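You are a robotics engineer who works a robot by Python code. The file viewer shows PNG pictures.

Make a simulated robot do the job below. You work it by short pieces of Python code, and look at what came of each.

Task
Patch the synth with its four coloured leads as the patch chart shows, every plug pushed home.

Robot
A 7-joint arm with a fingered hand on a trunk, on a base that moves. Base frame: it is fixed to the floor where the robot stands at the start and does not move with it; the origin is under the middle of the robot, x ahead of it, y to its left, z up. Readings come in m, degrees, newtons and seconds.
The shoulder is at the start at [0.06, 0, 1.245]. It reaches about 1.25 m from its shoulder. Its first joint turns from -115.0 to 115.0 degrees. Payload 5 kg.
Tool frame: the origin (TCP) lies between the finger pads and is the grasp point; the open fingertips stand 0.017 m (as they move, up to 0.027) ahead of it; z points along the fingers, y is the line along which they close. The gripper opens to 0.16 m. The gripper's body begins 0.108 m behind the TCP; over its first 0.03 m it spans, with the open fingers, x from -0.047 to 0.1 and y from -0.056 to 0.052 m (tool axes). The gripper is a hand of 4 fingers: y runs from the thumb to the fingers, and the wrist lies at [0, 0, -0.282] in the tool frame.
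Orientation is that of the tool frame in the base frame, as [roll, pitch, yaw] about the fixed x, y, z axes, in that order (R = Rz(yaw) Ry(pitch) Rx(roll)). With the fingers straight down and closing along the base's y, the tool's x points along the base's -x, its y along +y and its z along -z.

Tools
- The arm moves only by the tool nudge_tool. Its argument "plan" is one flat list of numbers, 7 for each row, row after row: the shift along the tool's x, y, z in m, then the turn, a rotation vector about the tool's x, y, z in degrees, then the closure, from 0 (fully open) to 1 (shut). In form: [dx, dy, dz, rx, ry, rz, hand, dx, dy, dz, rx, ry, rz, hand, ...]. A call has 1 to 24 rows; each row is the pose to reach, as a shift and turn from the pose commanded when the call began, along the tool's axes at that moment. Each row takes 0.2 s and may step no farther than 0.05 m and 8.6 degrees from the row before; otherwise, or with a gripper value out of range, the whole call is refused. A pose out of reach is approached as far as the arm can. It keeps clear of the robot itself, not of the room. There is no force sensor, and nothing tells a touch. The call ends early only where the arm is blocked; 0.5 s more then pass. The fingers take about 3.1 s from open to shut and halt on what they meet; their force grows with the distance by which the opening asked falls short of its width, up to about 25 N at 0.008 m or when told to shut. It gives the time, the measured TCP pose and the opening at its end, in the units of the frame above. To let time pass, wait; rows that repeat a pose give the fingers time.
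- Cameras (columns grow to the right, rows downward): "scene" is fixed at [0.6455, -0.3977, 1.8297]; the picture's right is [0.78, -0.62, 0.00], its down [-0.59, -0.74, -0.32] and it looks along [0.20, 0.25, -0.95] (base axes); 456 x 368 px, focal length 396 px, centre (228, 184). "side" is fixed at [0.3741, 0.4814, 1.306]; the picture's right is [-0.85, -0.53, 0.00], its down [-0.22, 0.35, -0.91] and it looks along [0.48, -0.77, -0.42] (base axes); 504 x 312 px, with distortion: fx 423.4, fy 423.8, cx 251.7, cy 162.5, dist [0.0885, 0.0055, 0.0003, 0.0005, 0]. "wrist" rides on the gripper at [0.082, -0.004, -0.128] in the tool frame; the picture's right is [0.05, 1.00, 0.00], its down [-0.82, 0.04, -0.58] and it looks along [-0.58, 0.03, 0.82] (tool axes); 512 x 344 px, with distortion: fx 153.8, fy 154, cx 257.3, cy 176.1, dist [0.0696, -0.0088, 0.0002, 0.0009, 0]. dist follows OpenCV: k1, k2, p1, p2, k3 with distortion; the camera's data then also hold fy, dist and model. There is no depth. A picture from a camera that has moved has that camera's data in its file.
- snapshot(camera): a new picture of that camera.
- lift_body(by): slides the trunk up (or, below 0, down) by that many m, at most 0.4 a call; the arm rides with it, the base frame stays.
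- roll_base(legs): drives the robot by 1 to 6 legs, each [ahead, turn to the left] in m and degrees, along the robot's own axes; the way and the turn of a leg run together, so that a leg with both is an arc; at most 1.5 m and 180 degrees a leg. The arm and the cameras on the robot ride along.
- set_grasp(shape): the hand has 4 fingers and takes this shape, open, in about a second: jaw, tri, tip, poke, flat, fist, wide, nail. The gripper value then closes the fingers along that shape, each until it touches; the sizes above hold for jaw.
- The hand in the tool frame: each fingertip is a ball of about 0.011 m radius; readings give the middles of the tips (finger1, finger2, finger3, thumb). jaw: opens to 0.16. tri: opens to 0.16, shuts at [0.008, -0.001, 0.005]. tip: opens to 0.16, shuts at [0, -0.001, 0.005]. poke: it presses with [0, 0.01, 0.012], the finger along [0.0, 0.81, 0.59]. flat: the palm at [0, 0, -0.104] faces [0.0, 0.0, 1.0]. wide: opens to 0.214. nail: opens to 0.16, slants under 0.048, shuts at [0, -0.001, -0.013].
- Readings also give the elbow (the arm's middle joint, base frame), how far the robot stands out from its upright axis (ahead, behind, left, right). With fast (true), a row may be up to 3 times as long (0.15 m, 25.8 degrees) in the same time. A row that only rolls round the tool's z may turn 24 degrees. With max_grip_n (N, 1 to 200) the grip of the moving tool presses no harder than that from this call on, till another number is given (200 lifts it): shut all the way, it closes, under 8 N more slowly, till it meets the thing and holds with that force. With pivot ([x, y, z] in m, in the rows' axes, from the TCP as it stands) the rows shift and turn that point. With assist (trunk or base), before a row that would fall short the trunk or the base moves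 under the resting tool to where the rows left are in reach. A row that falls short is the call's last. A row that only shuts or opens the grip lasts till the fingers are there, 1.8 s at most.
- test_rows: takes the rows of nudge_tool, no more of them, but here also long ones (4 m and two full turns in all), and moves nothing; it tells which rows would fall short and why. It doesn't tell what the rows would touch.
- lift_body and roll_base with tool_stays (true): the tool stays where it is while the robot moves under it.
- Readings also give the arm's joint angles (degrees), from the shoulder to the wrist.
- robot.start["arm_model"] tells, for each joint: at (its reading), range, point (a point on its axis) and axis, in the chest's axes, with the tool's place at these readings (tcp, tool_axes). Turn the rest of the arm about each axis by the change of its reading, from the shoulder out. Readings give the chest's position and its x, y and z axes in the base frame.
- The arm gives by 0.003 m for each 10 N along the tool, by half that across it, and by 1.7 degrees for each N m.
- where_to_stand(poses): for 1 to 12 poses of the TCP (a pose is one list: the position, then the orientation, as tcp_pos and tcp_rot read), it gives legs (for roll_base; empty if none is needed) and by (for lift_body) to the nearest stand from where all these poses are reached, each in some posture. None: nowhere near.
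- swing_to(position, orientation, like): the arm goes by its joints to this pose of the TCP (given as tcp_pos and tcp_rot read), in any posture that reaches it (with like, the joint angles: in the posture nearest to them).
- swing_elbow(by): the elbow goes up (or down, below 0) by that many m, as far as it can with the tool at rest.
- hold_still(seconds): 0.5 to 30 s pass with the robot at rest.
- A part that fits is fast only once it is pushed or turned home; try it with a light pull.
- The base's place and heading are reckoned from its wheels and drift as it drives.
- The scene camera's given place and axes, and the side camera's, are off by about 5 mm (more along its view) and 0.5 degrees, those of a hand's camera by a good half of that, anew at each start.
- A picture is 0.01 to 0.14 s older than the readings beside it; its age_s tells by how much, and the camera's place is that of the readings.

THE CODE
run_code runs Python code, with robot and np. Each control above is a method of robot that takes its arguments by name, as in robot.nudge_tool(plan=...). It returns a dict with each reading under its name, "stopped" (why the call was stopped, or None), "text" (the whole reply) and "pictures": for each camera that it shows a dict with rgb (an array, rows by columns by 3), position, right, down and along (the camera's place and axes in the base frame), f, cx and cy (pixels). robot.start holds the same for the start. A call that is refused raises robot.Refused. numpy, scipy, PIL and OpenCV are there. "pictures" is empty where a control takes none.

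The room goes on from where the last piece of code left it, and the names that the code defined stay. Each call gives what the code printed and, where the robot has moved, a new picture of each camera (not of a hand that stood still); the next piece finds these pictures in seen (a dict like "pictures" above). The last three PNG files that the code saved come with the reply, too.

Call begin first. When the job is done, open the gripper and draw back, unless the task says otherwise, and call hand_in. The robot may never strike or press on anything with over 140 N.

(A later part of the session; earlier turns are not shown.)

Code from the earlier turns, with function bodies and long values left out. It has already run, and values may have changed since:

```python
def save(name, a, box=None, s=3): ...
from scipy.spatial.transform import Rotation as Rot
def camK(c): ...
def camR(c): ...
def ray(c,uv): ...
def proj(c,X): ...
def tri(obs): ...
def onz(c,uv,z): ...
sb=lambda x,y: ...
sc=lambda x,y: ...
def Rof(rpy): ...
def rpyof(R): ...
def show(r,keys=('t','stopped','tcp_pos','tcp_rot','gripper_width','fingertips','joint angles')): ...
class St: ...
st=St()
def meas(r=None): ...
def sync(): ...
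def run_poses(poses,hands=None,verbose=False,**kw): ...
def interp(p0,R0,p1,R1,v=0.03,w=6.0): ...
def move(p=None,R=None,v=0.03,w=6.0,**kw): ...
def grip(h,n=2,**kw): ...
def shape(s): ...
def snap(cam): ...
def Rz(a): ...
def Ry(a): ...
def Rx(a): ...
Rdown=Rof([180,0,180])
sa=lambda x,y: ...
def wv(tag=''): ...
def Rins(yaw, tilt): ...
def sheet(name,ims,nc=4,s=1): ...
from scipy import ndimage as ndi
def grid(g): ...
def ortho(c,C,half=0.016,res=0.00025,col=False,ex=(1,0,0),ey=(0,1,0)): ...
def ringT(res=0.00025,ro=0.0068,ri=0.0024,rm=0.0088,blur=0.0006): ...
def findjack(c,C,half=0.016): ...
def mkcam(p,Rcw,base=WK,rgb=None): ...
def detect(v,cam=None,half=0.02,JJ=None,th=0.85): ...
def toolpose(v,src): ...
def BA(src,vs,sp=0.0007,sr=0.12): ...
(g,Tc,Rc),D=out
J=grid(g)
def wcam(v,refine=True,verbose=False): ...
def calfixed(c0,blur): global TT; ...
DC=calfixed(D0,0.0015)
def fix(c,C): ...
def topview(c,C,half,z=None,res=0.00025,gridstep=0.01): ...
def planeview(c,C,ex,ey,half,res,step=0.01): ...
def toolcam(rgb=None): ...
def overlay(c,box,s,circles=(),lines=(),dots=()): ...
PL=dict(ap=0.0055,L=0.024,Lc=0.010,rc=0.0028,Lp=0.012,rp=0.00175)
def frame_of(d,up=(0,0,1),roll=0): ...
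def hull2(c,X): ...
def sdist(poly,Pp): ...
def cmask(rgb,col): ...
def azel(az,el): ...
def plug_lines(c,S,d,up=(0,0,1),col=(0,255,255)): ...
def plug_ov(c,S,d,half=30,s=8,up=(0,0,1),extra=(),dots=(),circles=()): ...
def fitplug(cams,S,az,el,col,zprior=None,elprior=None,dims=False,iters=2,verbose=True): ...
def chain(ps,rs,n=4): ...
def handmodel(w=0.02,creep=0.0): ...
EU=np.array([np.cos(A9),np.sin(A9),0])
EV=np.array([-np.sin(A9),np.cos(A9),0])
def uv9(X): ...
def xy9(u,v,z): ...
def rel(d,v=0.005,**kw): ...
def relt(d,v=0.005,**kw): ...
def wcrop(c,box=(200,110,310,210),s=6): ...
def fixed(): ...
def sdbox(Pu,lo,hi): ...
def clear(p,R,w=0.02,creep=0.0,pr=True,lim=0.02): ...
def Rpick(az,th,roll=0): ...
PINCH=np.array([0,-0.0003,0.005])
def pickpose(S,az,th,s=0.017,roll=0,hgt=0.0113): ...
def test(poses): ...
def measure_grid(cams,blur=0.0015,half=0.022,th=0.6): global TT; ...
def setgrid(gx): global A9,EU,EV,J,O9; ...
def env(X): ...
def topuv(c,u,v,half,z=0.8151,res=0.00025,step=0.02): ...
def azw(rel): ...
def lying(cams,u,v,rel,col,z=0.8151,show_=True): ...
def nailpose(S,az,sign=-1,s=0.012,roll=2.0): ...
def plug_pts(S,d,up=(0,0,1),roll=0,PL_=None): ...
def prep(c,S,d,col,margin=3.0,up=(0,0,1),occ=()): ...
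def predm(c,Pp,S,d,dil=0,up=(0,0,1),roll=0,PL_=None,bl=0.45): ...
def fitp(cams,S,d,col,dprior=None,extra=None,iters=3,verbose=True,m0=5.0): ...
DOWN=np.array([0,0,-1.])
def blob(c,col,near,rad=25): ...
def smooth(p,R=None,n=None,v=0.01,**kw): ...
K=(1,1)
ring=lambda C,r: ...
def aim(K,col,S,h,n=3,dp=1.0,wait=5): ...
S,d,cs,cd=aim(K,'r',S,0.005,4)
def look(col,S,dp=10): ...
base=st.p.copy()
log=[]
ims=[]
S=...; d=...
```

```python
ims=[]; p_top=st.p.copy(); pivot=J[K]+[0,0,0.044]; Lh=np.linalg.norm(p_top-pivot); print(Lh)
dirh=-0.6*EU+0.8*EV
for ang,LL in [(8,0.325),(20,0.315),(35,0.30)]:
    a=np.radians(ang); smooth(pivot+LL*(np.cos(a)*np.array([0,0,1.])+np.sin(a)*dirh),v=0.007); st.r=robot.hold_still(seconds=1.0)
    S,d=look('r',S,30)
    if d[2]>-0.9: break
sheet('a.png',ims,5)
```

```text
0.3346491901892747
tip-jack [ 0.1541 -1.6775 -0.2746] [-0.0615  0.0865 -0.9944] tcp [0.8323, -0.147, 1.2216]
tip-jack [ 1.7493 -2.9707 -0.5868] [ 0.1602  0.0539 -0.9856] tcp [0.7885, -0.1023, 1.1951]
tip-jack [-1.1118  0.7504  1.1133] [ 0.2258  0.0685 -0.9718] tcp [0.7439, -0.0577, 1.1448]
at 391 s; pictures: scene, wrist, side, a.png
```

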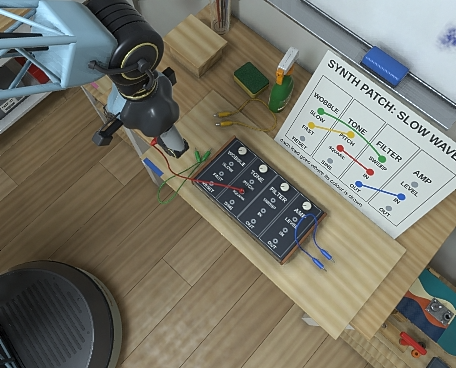

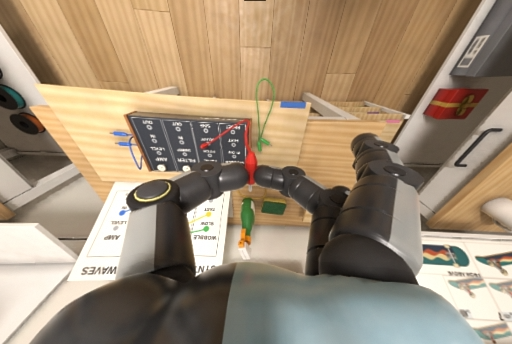

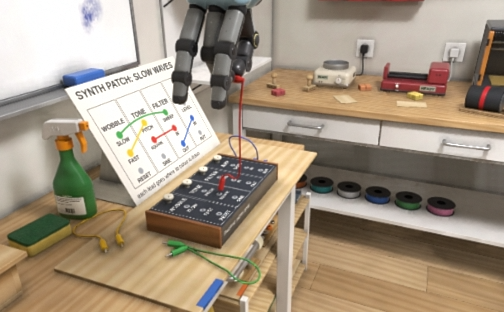

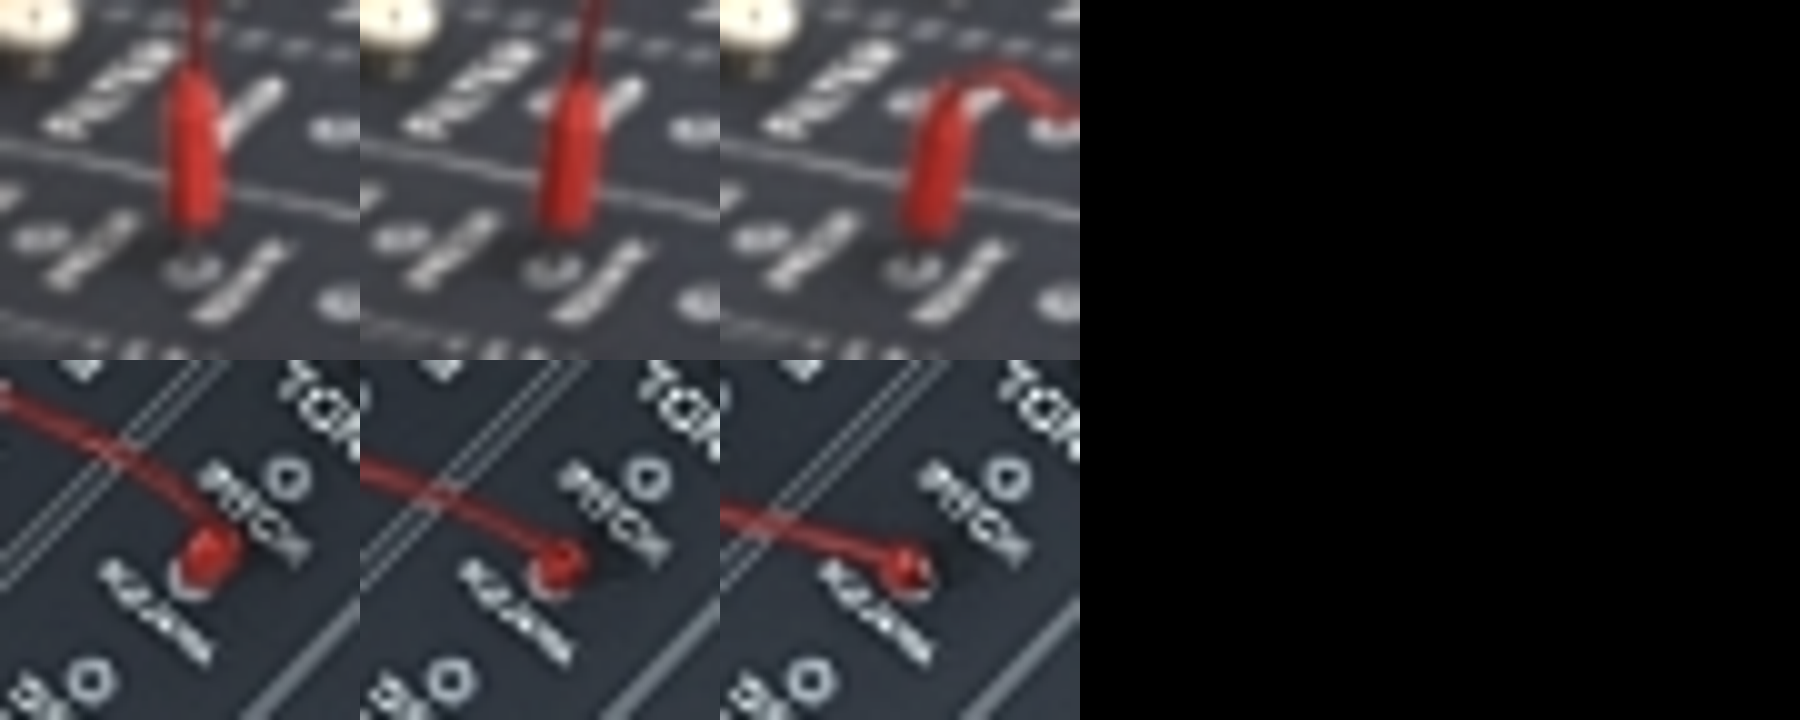

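```python
ims=[]
for u,v,z in [(-0.12,0.12,1.06),(-0.09,0.165,0.97),(-0.07,0.18,0.89),(-0.065,0.175,0.84)]:
    smooth(xy9(u,v,z),v=0.007); st.r=robot.hold_still(seconds=0.7)
    S,d=look('r',S,30)
    if d[2]>-0.85: break
sheet('a.png',ims,5)
```

```text
tip-jack [-2.7778  0.2876 -3.4456] [ 0.1193  0.0231 -0.9926] tcp [0.7546, 0.0012, 1.061]
tip-jack [ 1.4881  2.6811 -1.4515] [ 0.3152  0.0443 -0.948 ] tcp [0.7778, 0.051, 0.9712]
tip-jack [ 3.4321 -2.5021 -0.6947] [ 0.172  -0.2978 -0.939 ] tcp [0.7968, 0.069, 0.8901]
tip-jack [ 0.8904  2.538  -2.6716] [-0.007  -0.1003 -0.9949] tcp [0.8028, 0.065, 0.84]
at 405 s; pictures: scene, wrist, side, a.png
```

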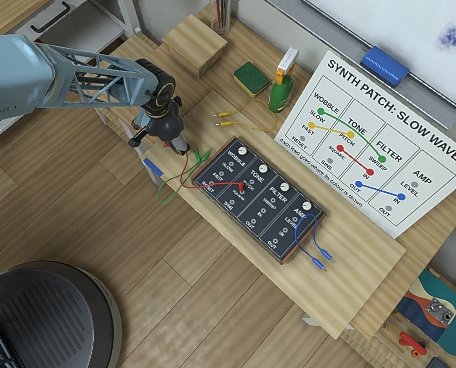

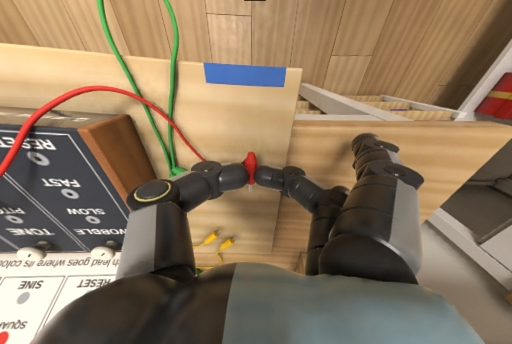

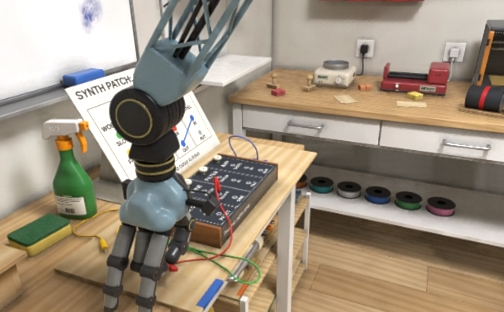

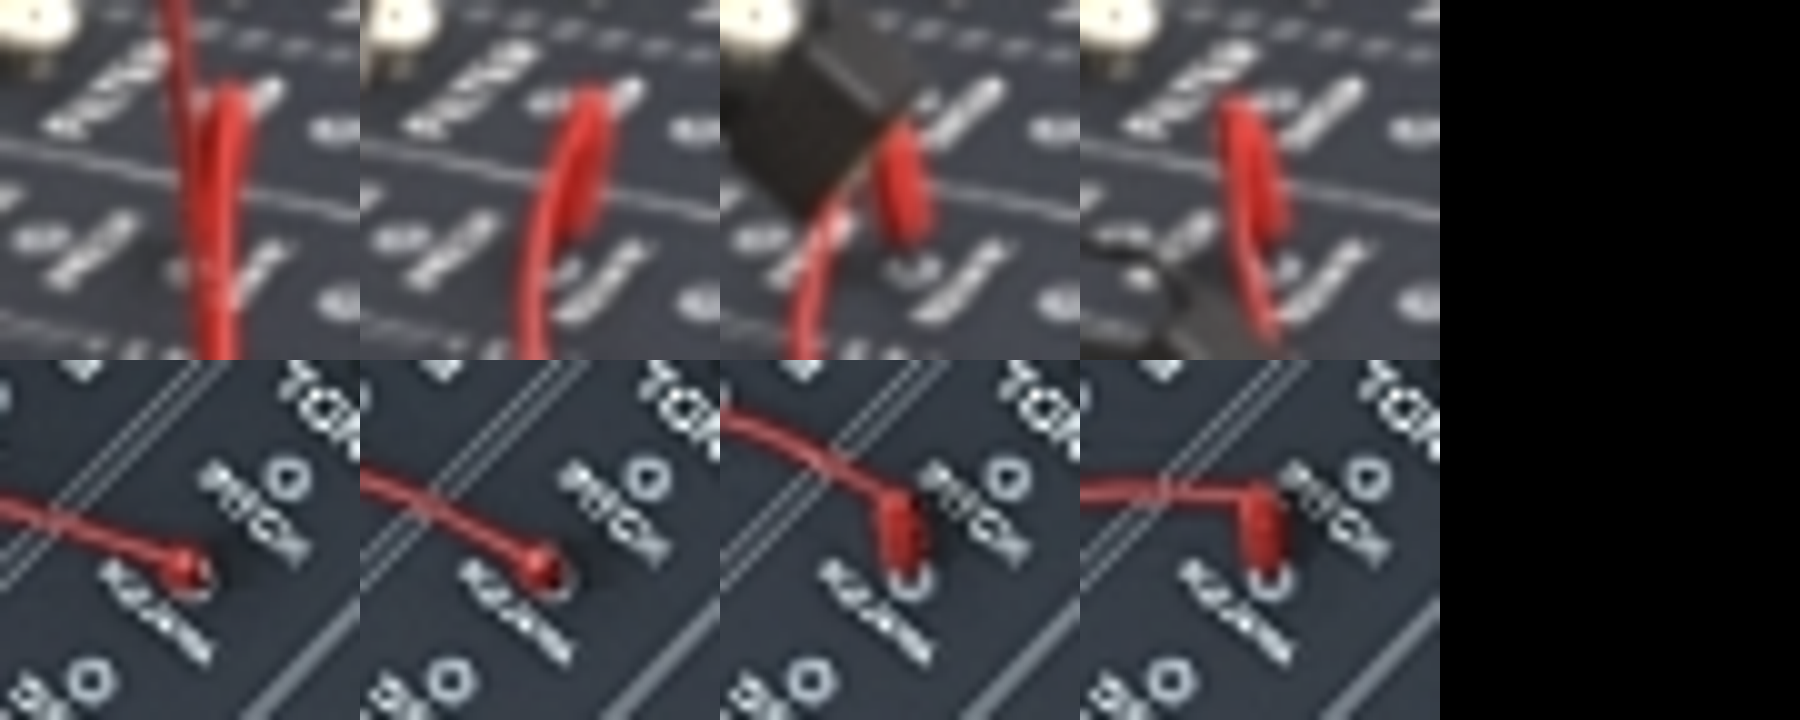

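```python
rel([0,0,-0.021],0.005); grip(1-0.024/0.16,2); st.r=robot.hold_still(seconds=0.5)
rel([0,0,0.03],0.006); rel([0,0,0.09],0.02); shape('tip'); grip(1-0.04/0.16,2,max_grip_n=200)
ims=[]; S,d=look('r',S,30)
Ri=Rins(g[3],10)
move(J[K]+[-0.02,0.02,0.13],Ri); st.r=robot.hold_still(seconds=0.5); c=wcam(wv(),verbose=True)
save('a.png',wcrop(c,(160,20,360,200),5),None,1)
```

```text
tip-jack [-0.0418 -1.4169 -0.0502] [-0.0009 -0.2621 -0.965 ] tcp [0.8013, 0.0639, 0.9396]
refine n 11 d [ 0.5343  0.8451 -0.314 ] [ 0.0644 -0.021   0.0245] e [0.02 0.03 0.04 0.11 0.01 0.05 0.05 0.02 0.09 0.03 0.02]
at 418 s; pictures: scene, wrist, side, a.png
```

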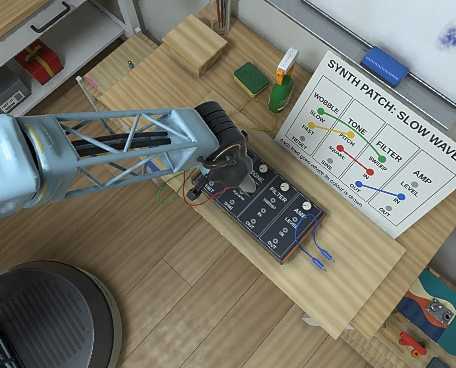

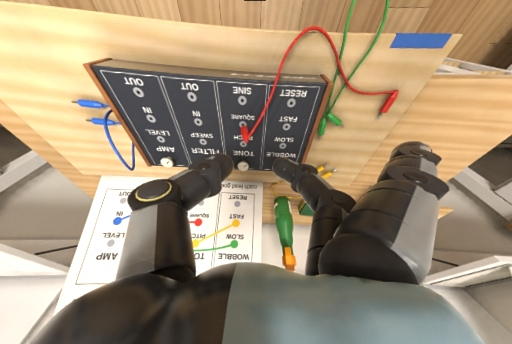

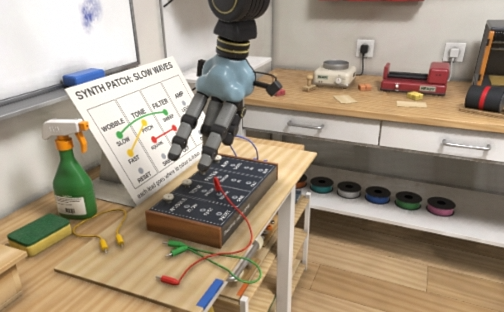

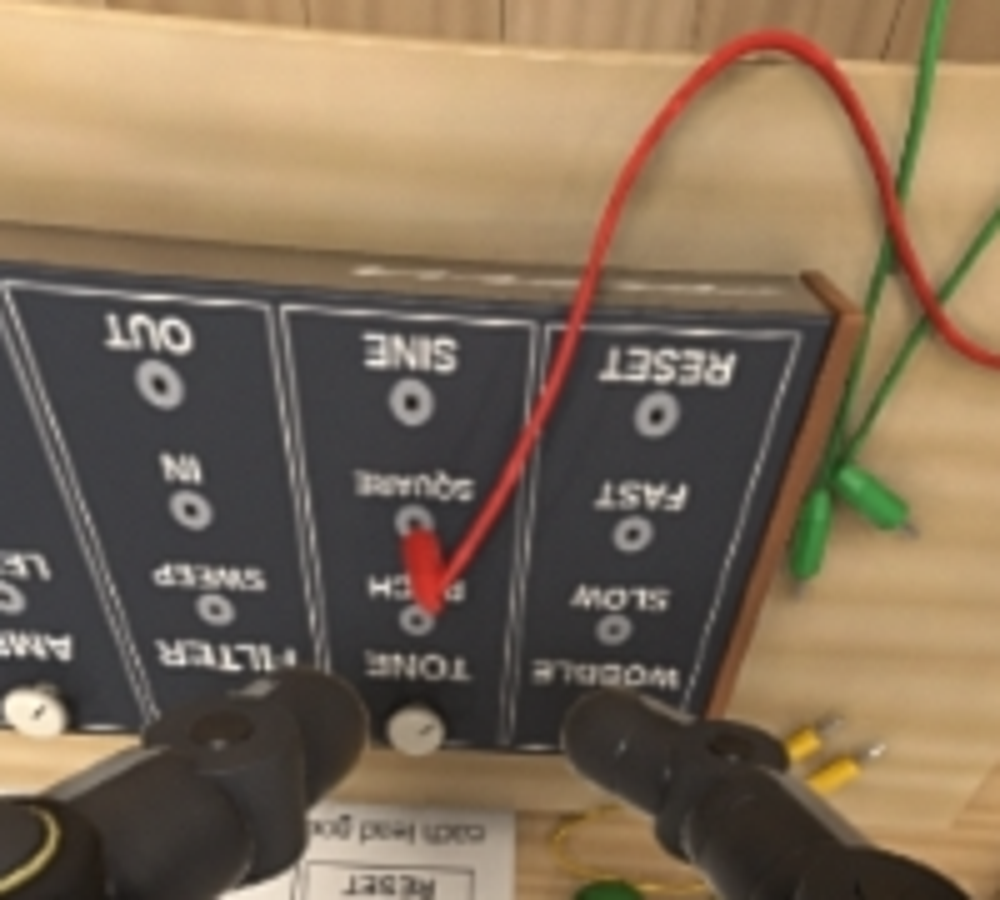

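```python
PL['Lp']=0.0135
def occ_hand(c,p,R,w,creep=0.0):
    hm=handmodel(w,creep); c=dict(c); c['occ']=[(p+R@C,r) for k in ('thumbtip','fingtip','thumb','fing','idle1','idle3') for C,r in zip(*hm[k])]; return c
def wocc(c):
    p,R=c['tool']; ft=np.array(st.r['fingertips']); c=dict(c); c['occ']=[(p+R@ft[1],0.0105),(p+R@ft[3],0.0122),(p+R@(ft[1]+[0,0.008,-0.006]),0.0105),(p+R@(ft[3]+[0,-0.007,-0.010]),0.0125)]; return c
tipat=lambda K,sd=0.001:(lambda S,d:np.r_[((S+PL['Lp']*d-J[K])[:2])/sd,((S+PL['Lp']*d-J[K])[2]+0.0015)/0.002])
cd=fix(snap('side'),DC)
S,d=fitp([c,cd],S,d,'r',extra=tipat(K)); print('tip',(S+PL['Lp']*d-J[K])*1000)
def grasp_R(d,yaw,a,fr=1.0):
    """tool frame in which the plug direction d lies a degrees from z toward +x; fr: share of the plug's side lean taken over"""
    R0=Rz(yaw)@Rdown; dl=R0.T@d; roll=np.degrees(np.arcsin(dl[1]))*fr; pitch=np.degrees(np.arctan2(dl[0],dl[2]))
    return R0@Ry(pitch)@Rx(-roll)@Ry(-a)
R=grasp_R(d,g[3],10,0.6); print(R.T@d); p=S-0.018*d-R@PINCH; clear(p,R,0.03); clear(p,R,0.008,1)
grip(1-0.034/0.16,1)
move(p+[0,0,0.06],R); move(p+[0,0,0.028],R,v=0.008); st.r=robot.hold_still(seconds=0.5)
c2=wocc(wcam(wv(),verbose=True)); err=c2['tool'][0]-st.p; print('err',err*1000)
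S,d=fitp([c,c2,cd],S,d,'r',extra=tipat(K)); print('tip',(S+PL['Lp']*d-J[K])*1000)
sheet('a.png',[plug_ov(cc,S,d,30,9,extra=[ring(J[K],0.006)]) for cc in (c,c2,cd)],3)
```

```text
r S [ 0.866  -0.1739  0.8676] uv [-0.037  -0.0709  0.8676] d [ 0.0467 -0.2389 -0.9699] dil [0.72 0.17] rms 0.21
tip [ 1.1205 -0.0068  0.183 ]
[ 0.1728 -0.0981  0.9801]
{'fingtip': (15.7, 'synth'), 'idle1': (15.0, 'synth')}
{'fingtip': (17.3, 'synth'), 'idle1': (1.9, 'synth'), 'idle3': (12.9, 'synth')}
refine n 10 d [ 0.4131 -0.3087 -0.0179] [ 0.0032 -0.0094  0.0071] e [0.03 0.12 0.17 0.06 0.05 0.04 0.06 0.05 0.03 0.07]
err [ 0.5186 -0.8483  0.8546]
r S [ 0.8661 -0.1739  0.8678] uv [-0.0369 -0.0708  0.8678] d [ 0.0442 -0.2226 -0.9739] dil [0.67 0.69 0.15] rms 0.191
tip [1.2366 0.2804 0.3248]
at 421 s; pictures: scene, wrist, side, a.png
```

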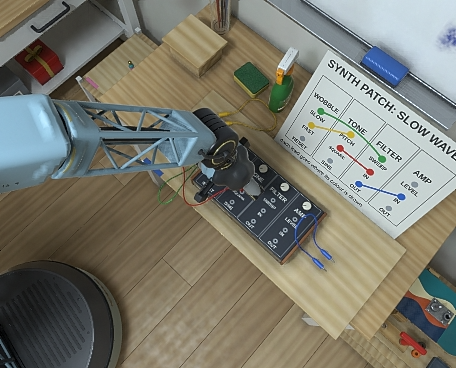

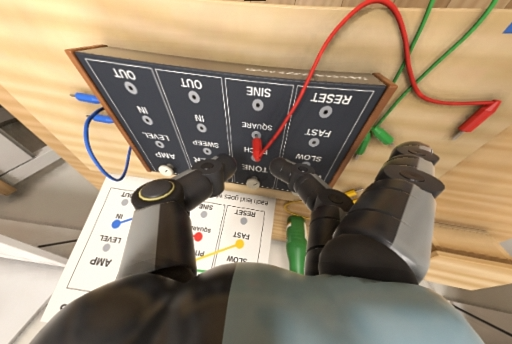

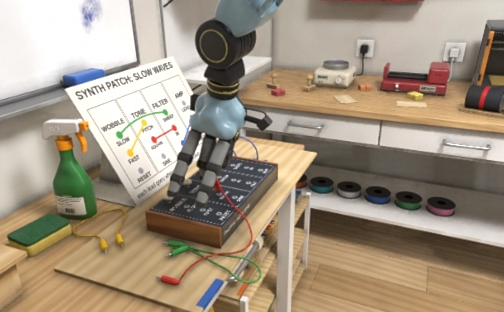

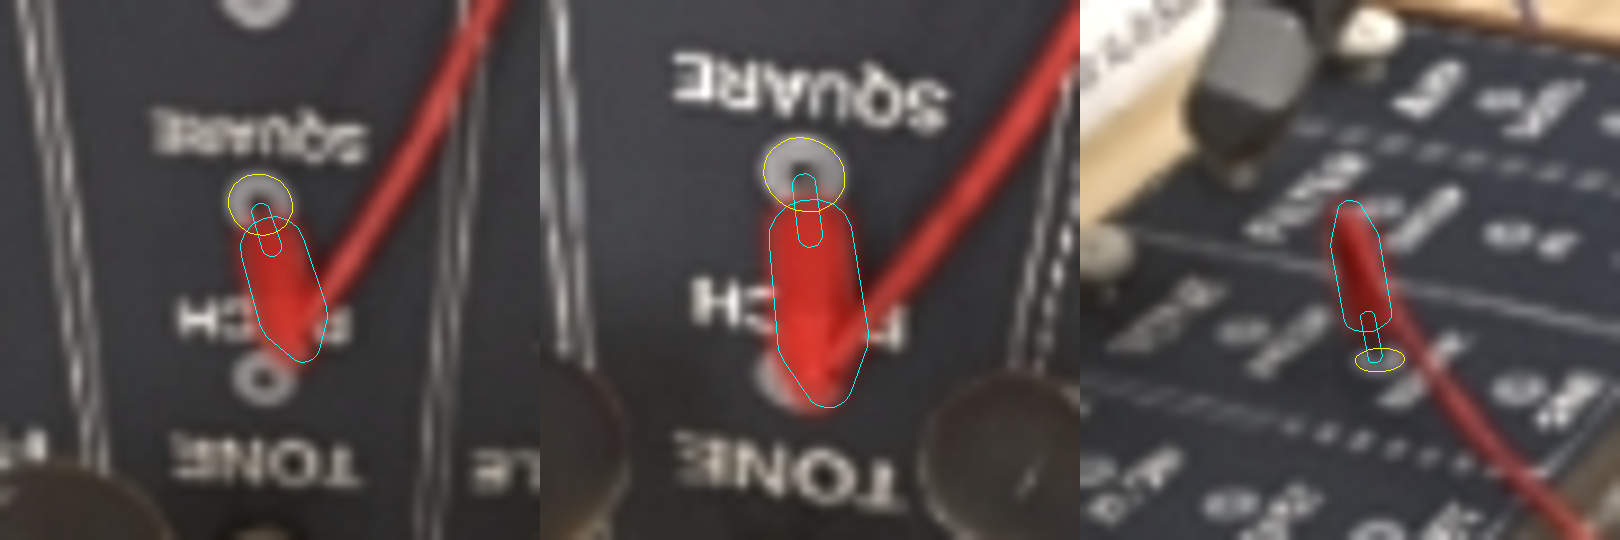

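```python
prep0=prep
def prep(c,S,d,col,margin=3.0,up=(0,0,1),occ=()):
    Pp,m=prep0(c,S,d,col,margin,up,occ)
    M=cmask(c['rgb'],col); h=hull2(c,plug_pts(S,d)[0]); tl=proj(c,S-d*0.034); sc=c['f']/((S-c['position'])@camR(c)[2])
    best=(0,None); offs=[(0,0),(1.5,0),(-1.5,0),(0,1.5),(0,-1.5)]
    for o in offs:
        for ph in np.radians(np.arange(0,360,4)):
            e=np.array([np.cos(ph),np.sin(ph)]); Q=tl+np.array(o)+np.linspace(0.004,0.034,16)[:,None]*sc*e; k=sdist(h,Q)>1.5
            if k.sum()<5: continue
            v=ndi.map_coordinates(M,[Q[k,1],Q[k,0]],order=1,mode='constant').mean()
            if v>best[0]: best=(v,e,tl+np.array(o))
    if best[0]>0.3:
        e=best[1]; w=Pp-best[2]; t=w@e; dist=np.abs(w@np.array([-e[1],e[0]])); k=~((t>0)&(dist<0.0019*sc+1.5)); Pp,m=Pp[k],m[k]
    return Pp,m
S,d=fitp([c,c2,cd],S,d,'r',extra=tipat(K)); print('tip',(S+PL['Lp']*d-J[K])*1000)
sheet('a.png',[plug_ov(cc,S,d,30,9,extra=[ring(J[K],0.006)]) for cc in (c,c2,cd)],3)
```

```text
r S [ 0.8663 -0.174   0.8673] uv [-0.0368 -0.071   0.8673] d [ 0.0326 -0.2089 -0.9774] dil [0.49 0.53 0.07] rms 0.114
tip [ 1.2237  0.3724 -0.1808]
at 421 s; pictures: a.png
```

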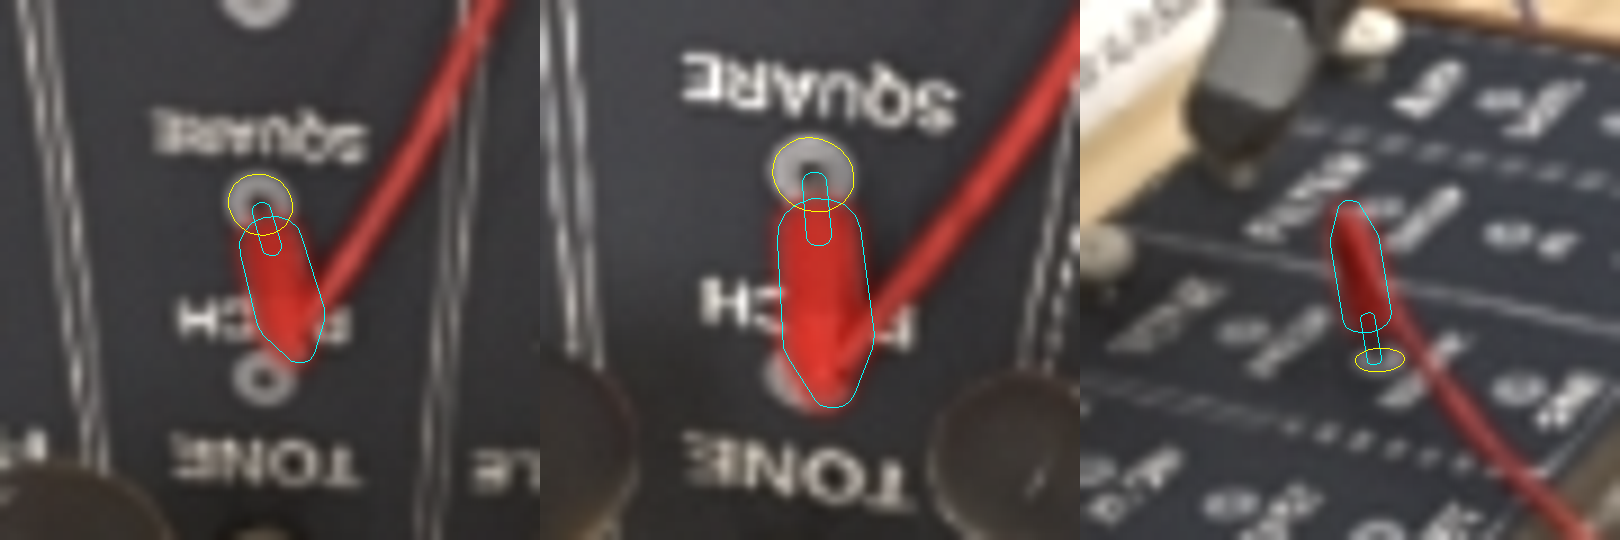

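```python
p=S-0.017*d-R@PINCH
move(p-err,R,v=0.005); st.r=robot.hold_still(seconds=0.5)
c3=wocc(wcam(wv(),verbose=True)); err=c3['tool'][0]-st.p; print('err',err*1000); cd=fix(snap('side'),DC)
S,d=fitp([c3,occ_hand(cd,*c3['tool'],0.034)],S,d,'r',extra=tipat(K)); print('tip',(S+PL['Lp']*d-J[K])*1000)
def inhand(c,S,d):
    p,R=c['tool']; Sl=R.T@(S-p)-PINCH; dl=R.T@d; s=Sl@dl; off=Sl-s*dl
    print('pinch %.1f mm from shoulder, axis offset'%(s*1000),(off*1000).round(1),'a %.1f roll %.1f'%(np.degrees(np.arctan2(dl[0],dl[2])),np.degrees(np.arcsin(dl[1])))); return s,off
inhand(c3,S,d)
sheet('a.png',[plug_ov(cc,S,d,36,8,extra=[ring(J[K],0.006)]) for cc in (c3,cd)],3)
```

```text
refine n 8 d [-0.0839  0.2295  0.0037] [-0.0109 -0.0007  0.0399] e [0.07 0.06 0.04 0.05 0.01 0.07 0.03 0.06]
err [-1.3649 -0.1091  0.358 ]
r S [ 0.865  -0.1741  0.8676] uv [-0.038  -0.0709  0.8676] d [-0.0103 -0.1757 -0.9844] dil [0.34 0.05] rms 0.107
tip [-0.5978  0.6691 -0.0487]
pinch 16.4 mm from shoulder, axis offset [-1.1 -1.8  0.2] a 12.8 roll -1.5
at 423 s; pictures: scene, wrist, side, a.png
```

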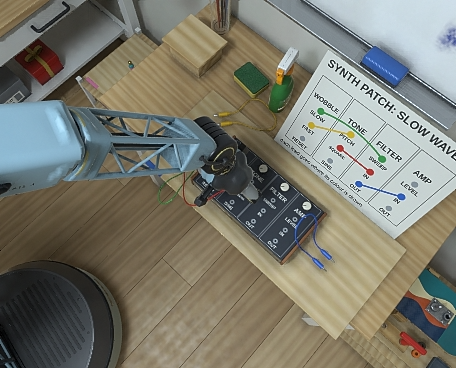

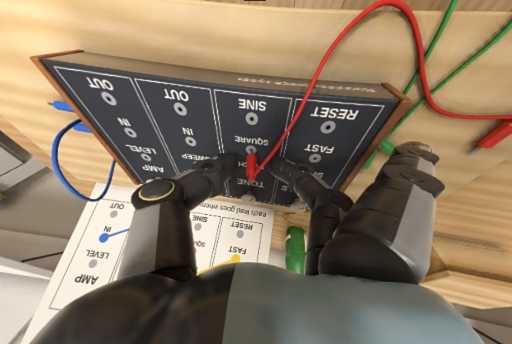

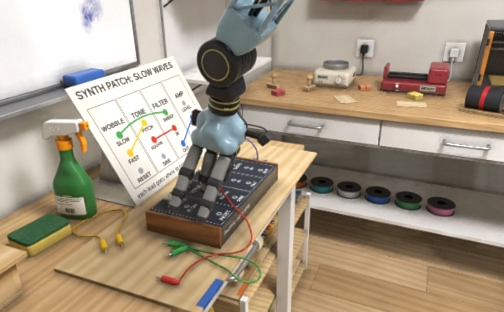

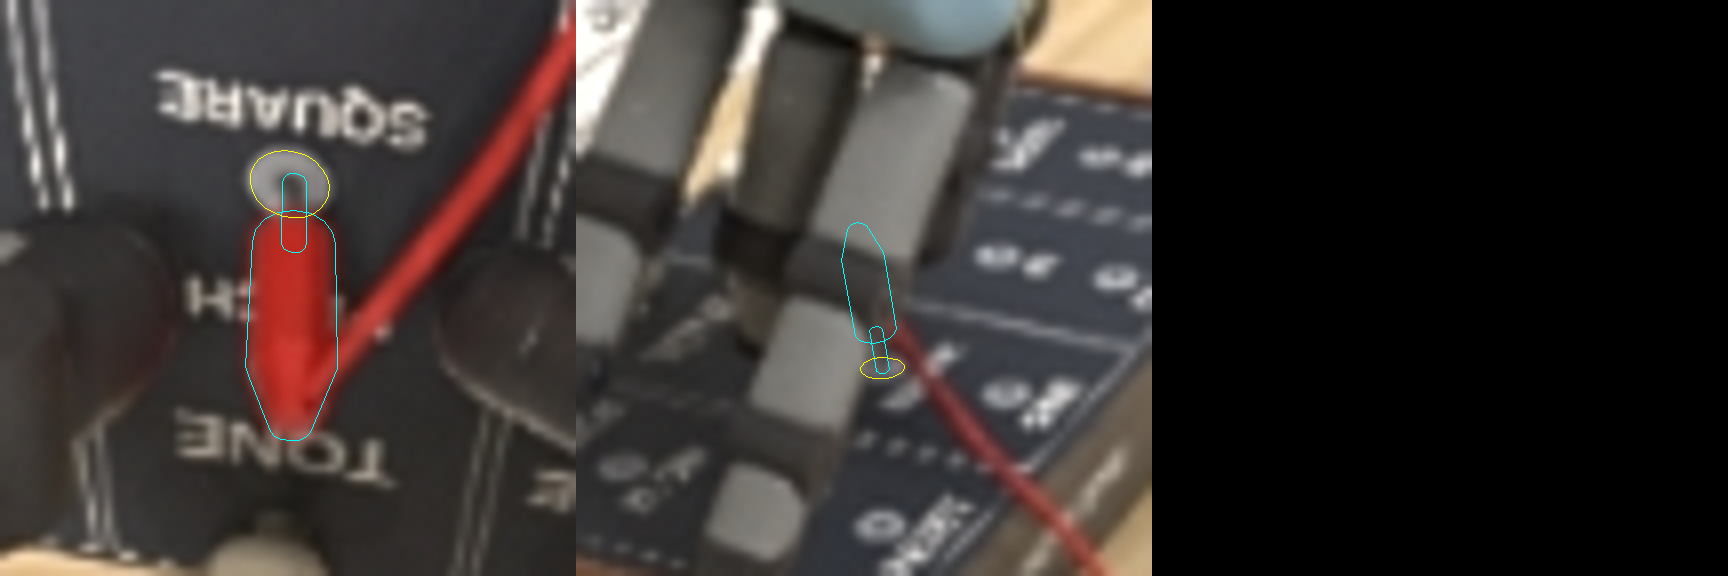

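```python
def servo(pd,R=None,tol=0.0005,n=4,gain=0.8,v=0.004,verbose=True,mask=(1,1,1)):
    R=st.R if R is None else R
    c=wcam(wv())
    for i in range(n):
        e=(pd-c['tool'][0])*np.array(mask)
        if np.linalg.norm(e)<tol: break
        move(st.p+e*(1.0 if i==0 else gain),R,v=v); st.r=robot.hold_still(seconds=0.5); c=wcam(wv())
    if verbose: print('servo',i,'left',((pd-c['tool'][0])*1000).round(2),'n',c['n'])
    return c
c3=servo(c3['tool'][0]+R@np.array([-0.0008,-0.002,-0.0005]))
grip(1-0.016/0.16,1); grip(1.0,1,max_grip_n=8); show(st.r)
c4=wocc(wcam(wv(),verbose=True))
S,d=fitp([c4],S,d,'r',extra=tipat(K)); print('tip',(S+PL['Lp']*d-J[K])*1000); inhand(c4,S,d)
tipw=J[K]+[0,0,-0.0005]
rot=Rot.align_vectors([DOWN],[d])[0]; print(rot.as_rotvec(degrees=True))
poses=[(tipw+Rot.from_rotvec(rot.as_rotvec()*t).apply(st.p-tipw),Rot.from_rotvec(rot.as_rotvec()*t).as_matrix()@st.R) for t in (0.33,0.66,1)]
run_poses(poses); st.r=robot.hold_still(seconds=1); show(st.r)
c5=wocc(wcam(wv(),verbose=True))
S5,d5=fitp([c5],tipw-PL['Lp']*DOWN,DOWN,'r',extra=tipat(K)); print('tip',(S5+PL['Lp']*d5-J[K])*1000); inhand(c5,S5,d5)
sheet('a.png',[plug_ov(c4,S,d,36,8,extra=[ring(J[K],0.006)]),plug_ov(c5,S5,d5,36,8,extra=[ring(J[K],0.006)])],2)
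```

```text
servo 1 left [-0.06  0.1   0.15] n 8
{'t': 427.2, 'stopped': None, 'tcp_pos': [0.8641, -0.1704, 0.89], 'tcp_rot': [-171.4, 10.6, -170.2], 'gripper_width': 0.0061, 'fingertips': [[0.0298, 0.1092, -0.0034], [0.0, 0.0129, 0.0066], [-0.0303, 0.1108, -0.0053], [-0.0002, -0.0171, 0.004]], 'joint angles': [14.0, 55.5, 5.4, 85.7, -19.1, 27.2, -94.4]}
refine n 9 d [-0.5267 -0.4845 -0.6355] [0.0152 0.0182 0.0127] e [0.07 0.11 0.04 0.1  0.02 0.05 0.09 0.03 0.07]
r S [ 0.8645 -0.175   0.87  ] uv [-0.0386 -0.0717  0.87  ] d [ 0.0602 -0.1508 -0.9867] dil [0.58] rms 0.095
tip [-0.137   0.1526  2.387 ]
pinch 14.6 mm from shoulder, axis offset [ 1.3 -1.1 -0.2] a 8.6 roll -0.6
[8.6791 3.4627 0.    ]
{'t': 429.3, 'stopped': None, 'tcp_pos': [0.8656, -0.1763, 0.8911], 'tcp_rot': [179.4, 8.3, -171.6], 'gripper_width': 0.0057, 'fingertips': [[0.0298, 0.0945, 0.0037], [-0.0003, 0.0136, 0.0063], [-0.0294, 0.0946, 0.0052], [0.0003, -0.0159, 0.0035]], 'joint angles': [22.6, 58.3, 14.6, 79.9, -14.6, 36.0, -102.7]}
refine n 9 d [0.5278 0.0857 0.1176] [0.0075 0.0051 0.0154] e [0.04 0.06 0.17 0.09 0.01 0.05 0.08 0.06 0.06]
r S [ 0.8648 -0.1779  0.873 ] uv [-0.0388 -0.0746  0.873 ] d [ 0.0282 -0.0277 -0.9992] dil [0.48] rms 0.089
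tip [-0.344  -1.1249  5.1369]
pinch 12.8 mm from shoulder, axis offset [ 2.8 -0.4 -0.4] a 7.0 roll -2.4
at 429 s; pictures: scene, wrist, side, a.png
```

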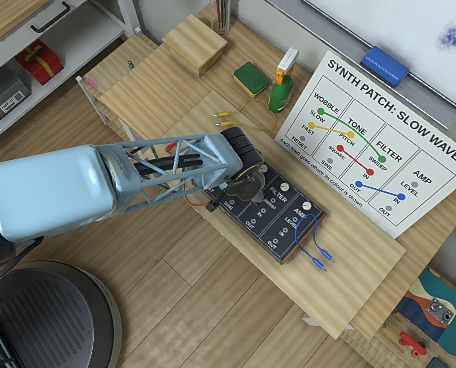

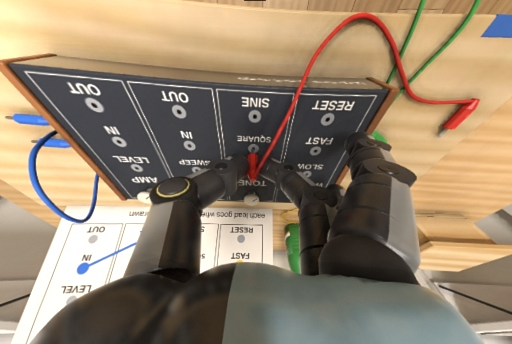

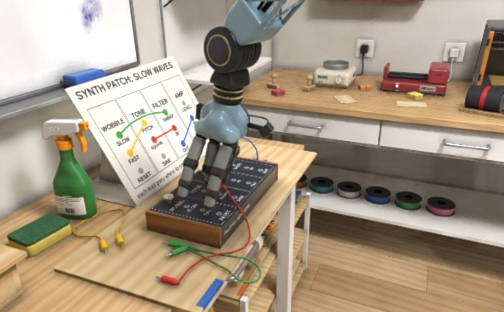

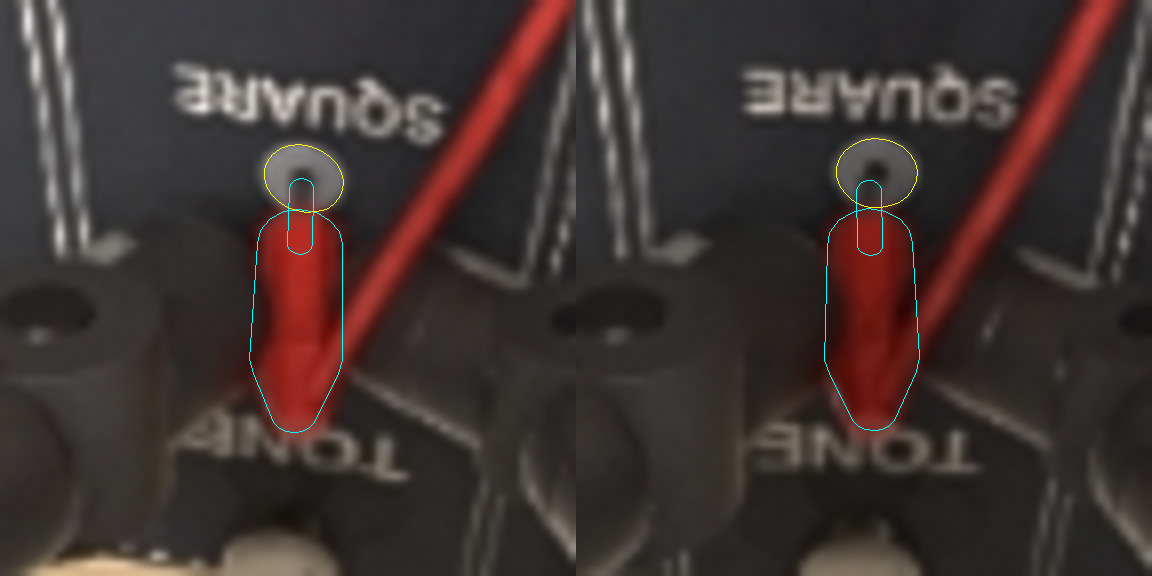

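```python
def fit_inhand(cw,col,S,d,s0=0.0165,sd_off=0.0003,sd_s=0.002,others=(),verbose=True,off0=0.0):
    p,R=cw['tool']
    def ex(S,d):
        Sl=R.T@(S-p)-PINCH; dl=R.T@d; s=Sl@dl; off=Sl-s*dl; ex_=np.cross([0,1,0],dl); ex_/=np.linalg.norm(ex_)
        return np.array([(off@ex_-off0)/sd_off*3,(s-s0)/sd_s])
    S,d=fitp([cw]+list(others),S,d,col,extra=ex,verbose=False)
    if verbose: inhand(cw,S,d); print('   tip-jack (u,v,z) mm',((uv9(S+PL['Lp']*d)-uv9(J[K]))*1000).round(2),'lean u,v deg',np.degrees([d@EU,d@EV]).round(1))
    return S,d
def jview(c,S,d,K):
    u=proj(c,J[K]+[0,0,0.012]).astype(int); box=(u[0]-22,u[1]-20,u[0]+22,u[1]+34)
    return np.concatenate([overlay(c,box,10,lines=plug_lines(c,S,d)+[ring(J[K],0.006)]),np.clip(overlay(c,box,10)*1.5,0,255).astype(np.uint8)],0)
S5,d5=fit_inhand(c5,'r',S5,d5); fit_inhand(c4,'r',S,d)
c6=servo(c5['tool'][0]+EV*0.001+[0,0,-0.0025],tol=0.0006,n=2); c6=wocc(c6); S6,d6=fit_inhand(c6,'r',S5,d5)
sheet('a.png',[jview(c5,S5,d5,K),jview(c6,S6,d6,K)],2)
```

```text
pinch 16.2 mm from shoulder, axis offset [ 0.  -0.2 -0. ] a 9.7 roll -2.8
   tip-jack (u,v,z) mm [ 1.04 -1.17  1.79] lean u,v deg [-1.3 -2.2]
pinch 15.1 mm from shoulder, axis offset [ 0.  -0.8 -0. ] a 13.4 roll -1.9
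   tip-jack (u,v,z) mm [-1.14 -0.22  1.97] lean u,v deg [ -2.6 -10.3]
servo 1 left [-0.18 -0.44 -0.53] n 9
pinch 16.2 mm from shoulder, axis offset [ 0.  -0.5 -0. ] a 10.3 roll -2.3
   tip-jack (u,v,z) mm [ 0.94  0.22 -0.15] lean u,v deg [-2.  -1.7]
at 431 s; pictures: scene, wrist, side, a.png
```

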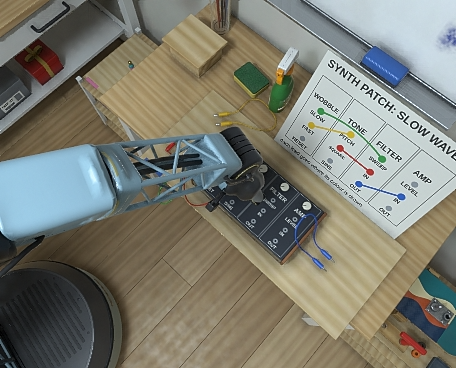

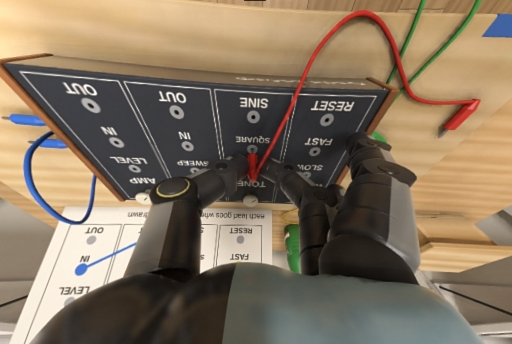

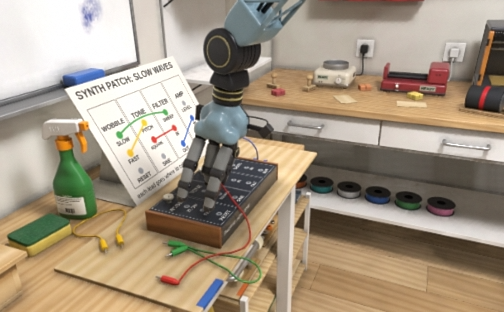

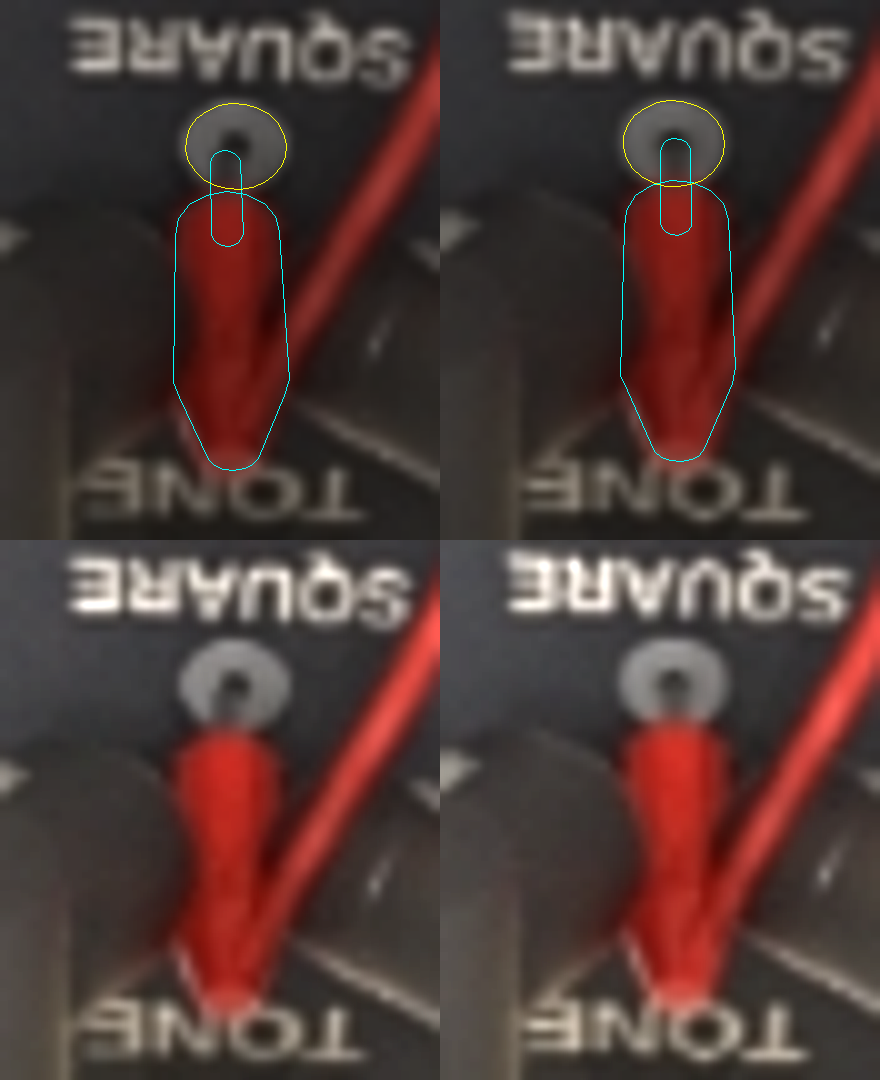

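```python
rel(-0.001*EU); ims=[]; Sx,dx_=S6,d6
for i in range(3):
    rel([0,0,-0.003],0.0015); st.r=robot.hold_still(seconds=0.5)
    cw=wocc(wcam(wv())); print('give',((cw['tool'][0]-st.p)*1000).round(1),st.r['gripper_width'],st.r['fingertips'][1],st.r['fingertips'][3])
    Sx,dx_=fit_inhand(cw,'r',Sx-[0,0,0.002],dx_); ims.append(jview(cw,Sx,dx_,K))
sheet('a.png',ims,3)
```

```text
give [-0.6 -0.   3.3] 0.0057 [-0.0003, 0.0136, 0.0063] [0.0003, -0.0159, 0.0035]
pinch 15.2 mm from shoulder, axis offset [-0.  -0.5 -0. ] a 9.5 roll -1.5
   tip-jack (u,v,z) mm [ 0.25  0.61 -1.11] lean u,v deg [-1.1 -0.9]
give [-1.1 -0.   2.5] 0.0056 [-0.0001, 0.012, 0.0067] [-0.0005, -0.0152, 0.004]
pinch 9.3 mm from shoulder, axis offset [-0.  -0.4 -0. ] a 11.9 roll -0.8
   tip-jack (u,v,z) mm [-1.09  1.14  0.92] lean u,v deg [-3.6 -0.2]
give [-0.8 -0.8  4.3] 0.0057 [-0.0001, 0.012, 0.0067] [-0.0005, -0.0152, 0.004]
pinch 7.8 mm from shoulder, axis offset [-0.  -0.6 -0. ] a 10.4 roll -0.7
   tip-jack (u,v,z) mm [-0.24  0.28  1.21] lean u,v deg [-2.  -0.1]
at 436 s; pictures: scene, wrist, side, a.png
```

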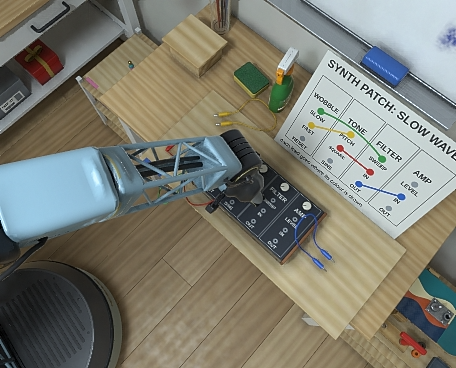

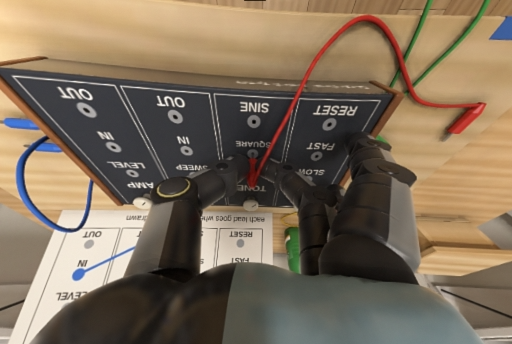

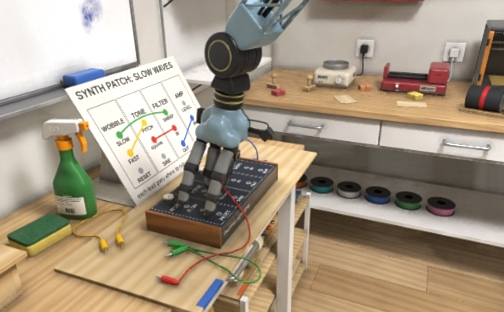

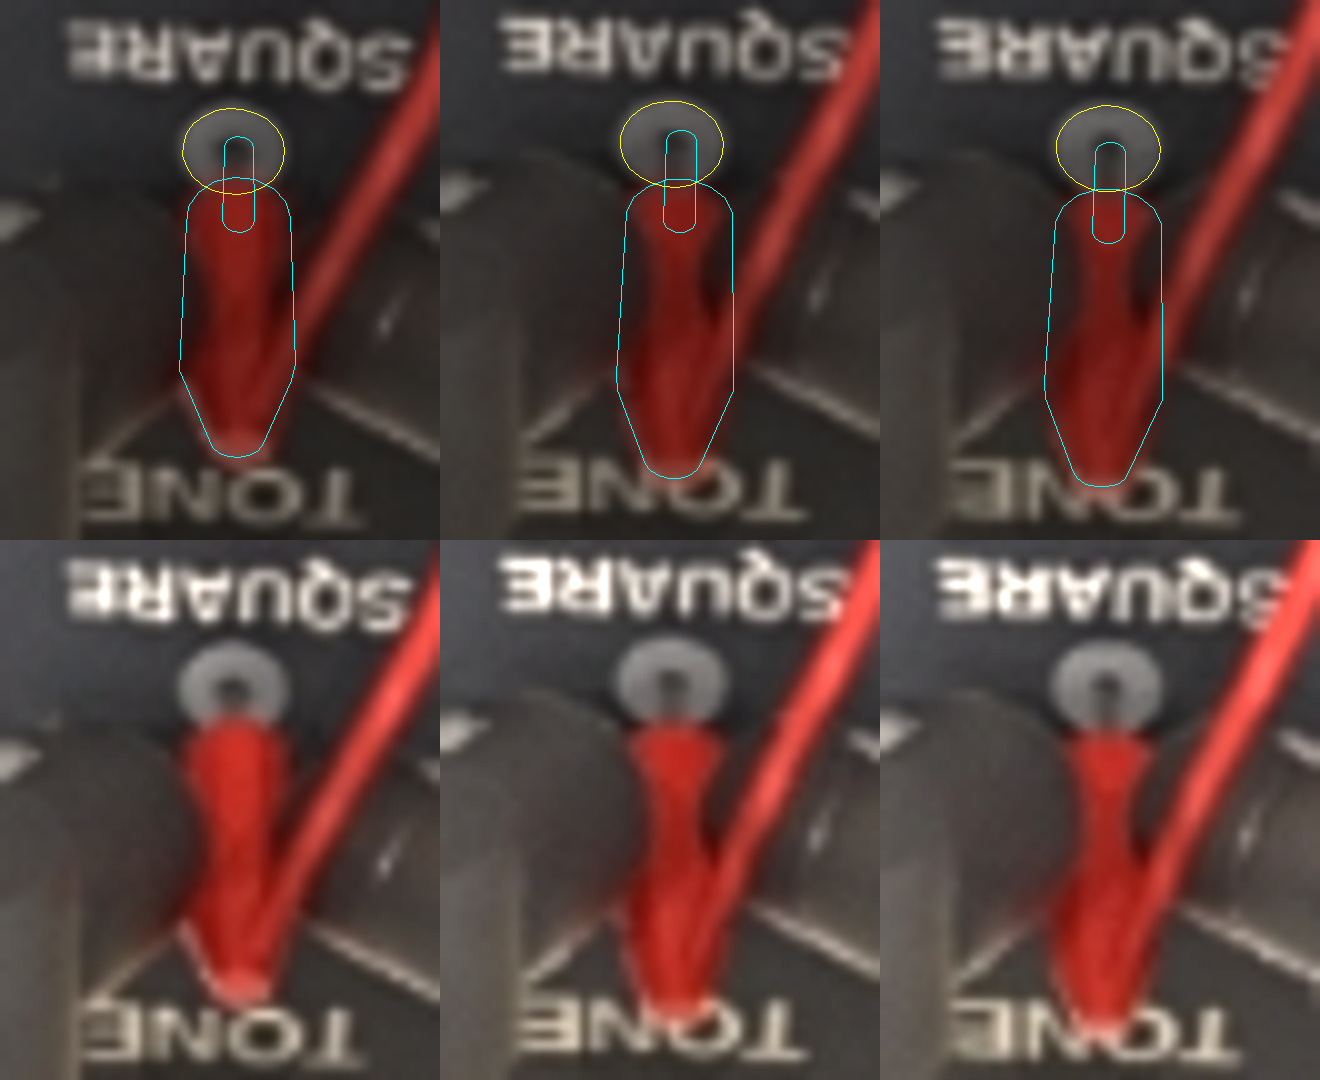

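```python
rel([0,0,0.003],0.0015); grip(1-0.030/0.16,2,max_grip_n=200); st.r=robot.hold_still(seconds=0.5)
ca=wocc(wcam(wv(),verbose=True))
rel([0,0,0.05],0.008); st.r=robot.hold_still(seconds=0.5); cb=wocc(wcam(wv(),verbose=True)); cd=fix(snap('side'),DC)
S,d=fitp([ca,cb,cd],J[K]+[0,0,0.0135],DOWN,'r',extra=tipat(K)); print('tip',(S+PL['Lp']*d-J[K])*1000)
sheet('a.png',[plug_ov(cc,S,d,30,9,extra=[ring(J[K],0.006)]) for cc in (ca,cb,cd)],3)
```

```text
refine n 8 d [-0.0321  0.1458  0.6012] [-0.011   0.018  -0.0089] e [0.06 0.04 0.03 0.06 0.03 0.09 0.03 0.11]
refine n 11 d [-0.2015 -0.408   0.0713] [-0.0132 -0.0007 -0.0177] e [0.05 0.08 0.06 0.22 0.05 0.08 0.04 0.03 0.06 0.01 0.1 ]
r S [ 0.8666 -0.1773  0.8655] uv [-0.0369 -0.0743  0.8655] d [-0.0064  0.0074 -1.    ] dil [0.34 0.27 0.04] rms 0.082
tip [ 1.043  -0.0772 -2.3245]
at 441 s; pictures: scene, wrist, side, a.png
```

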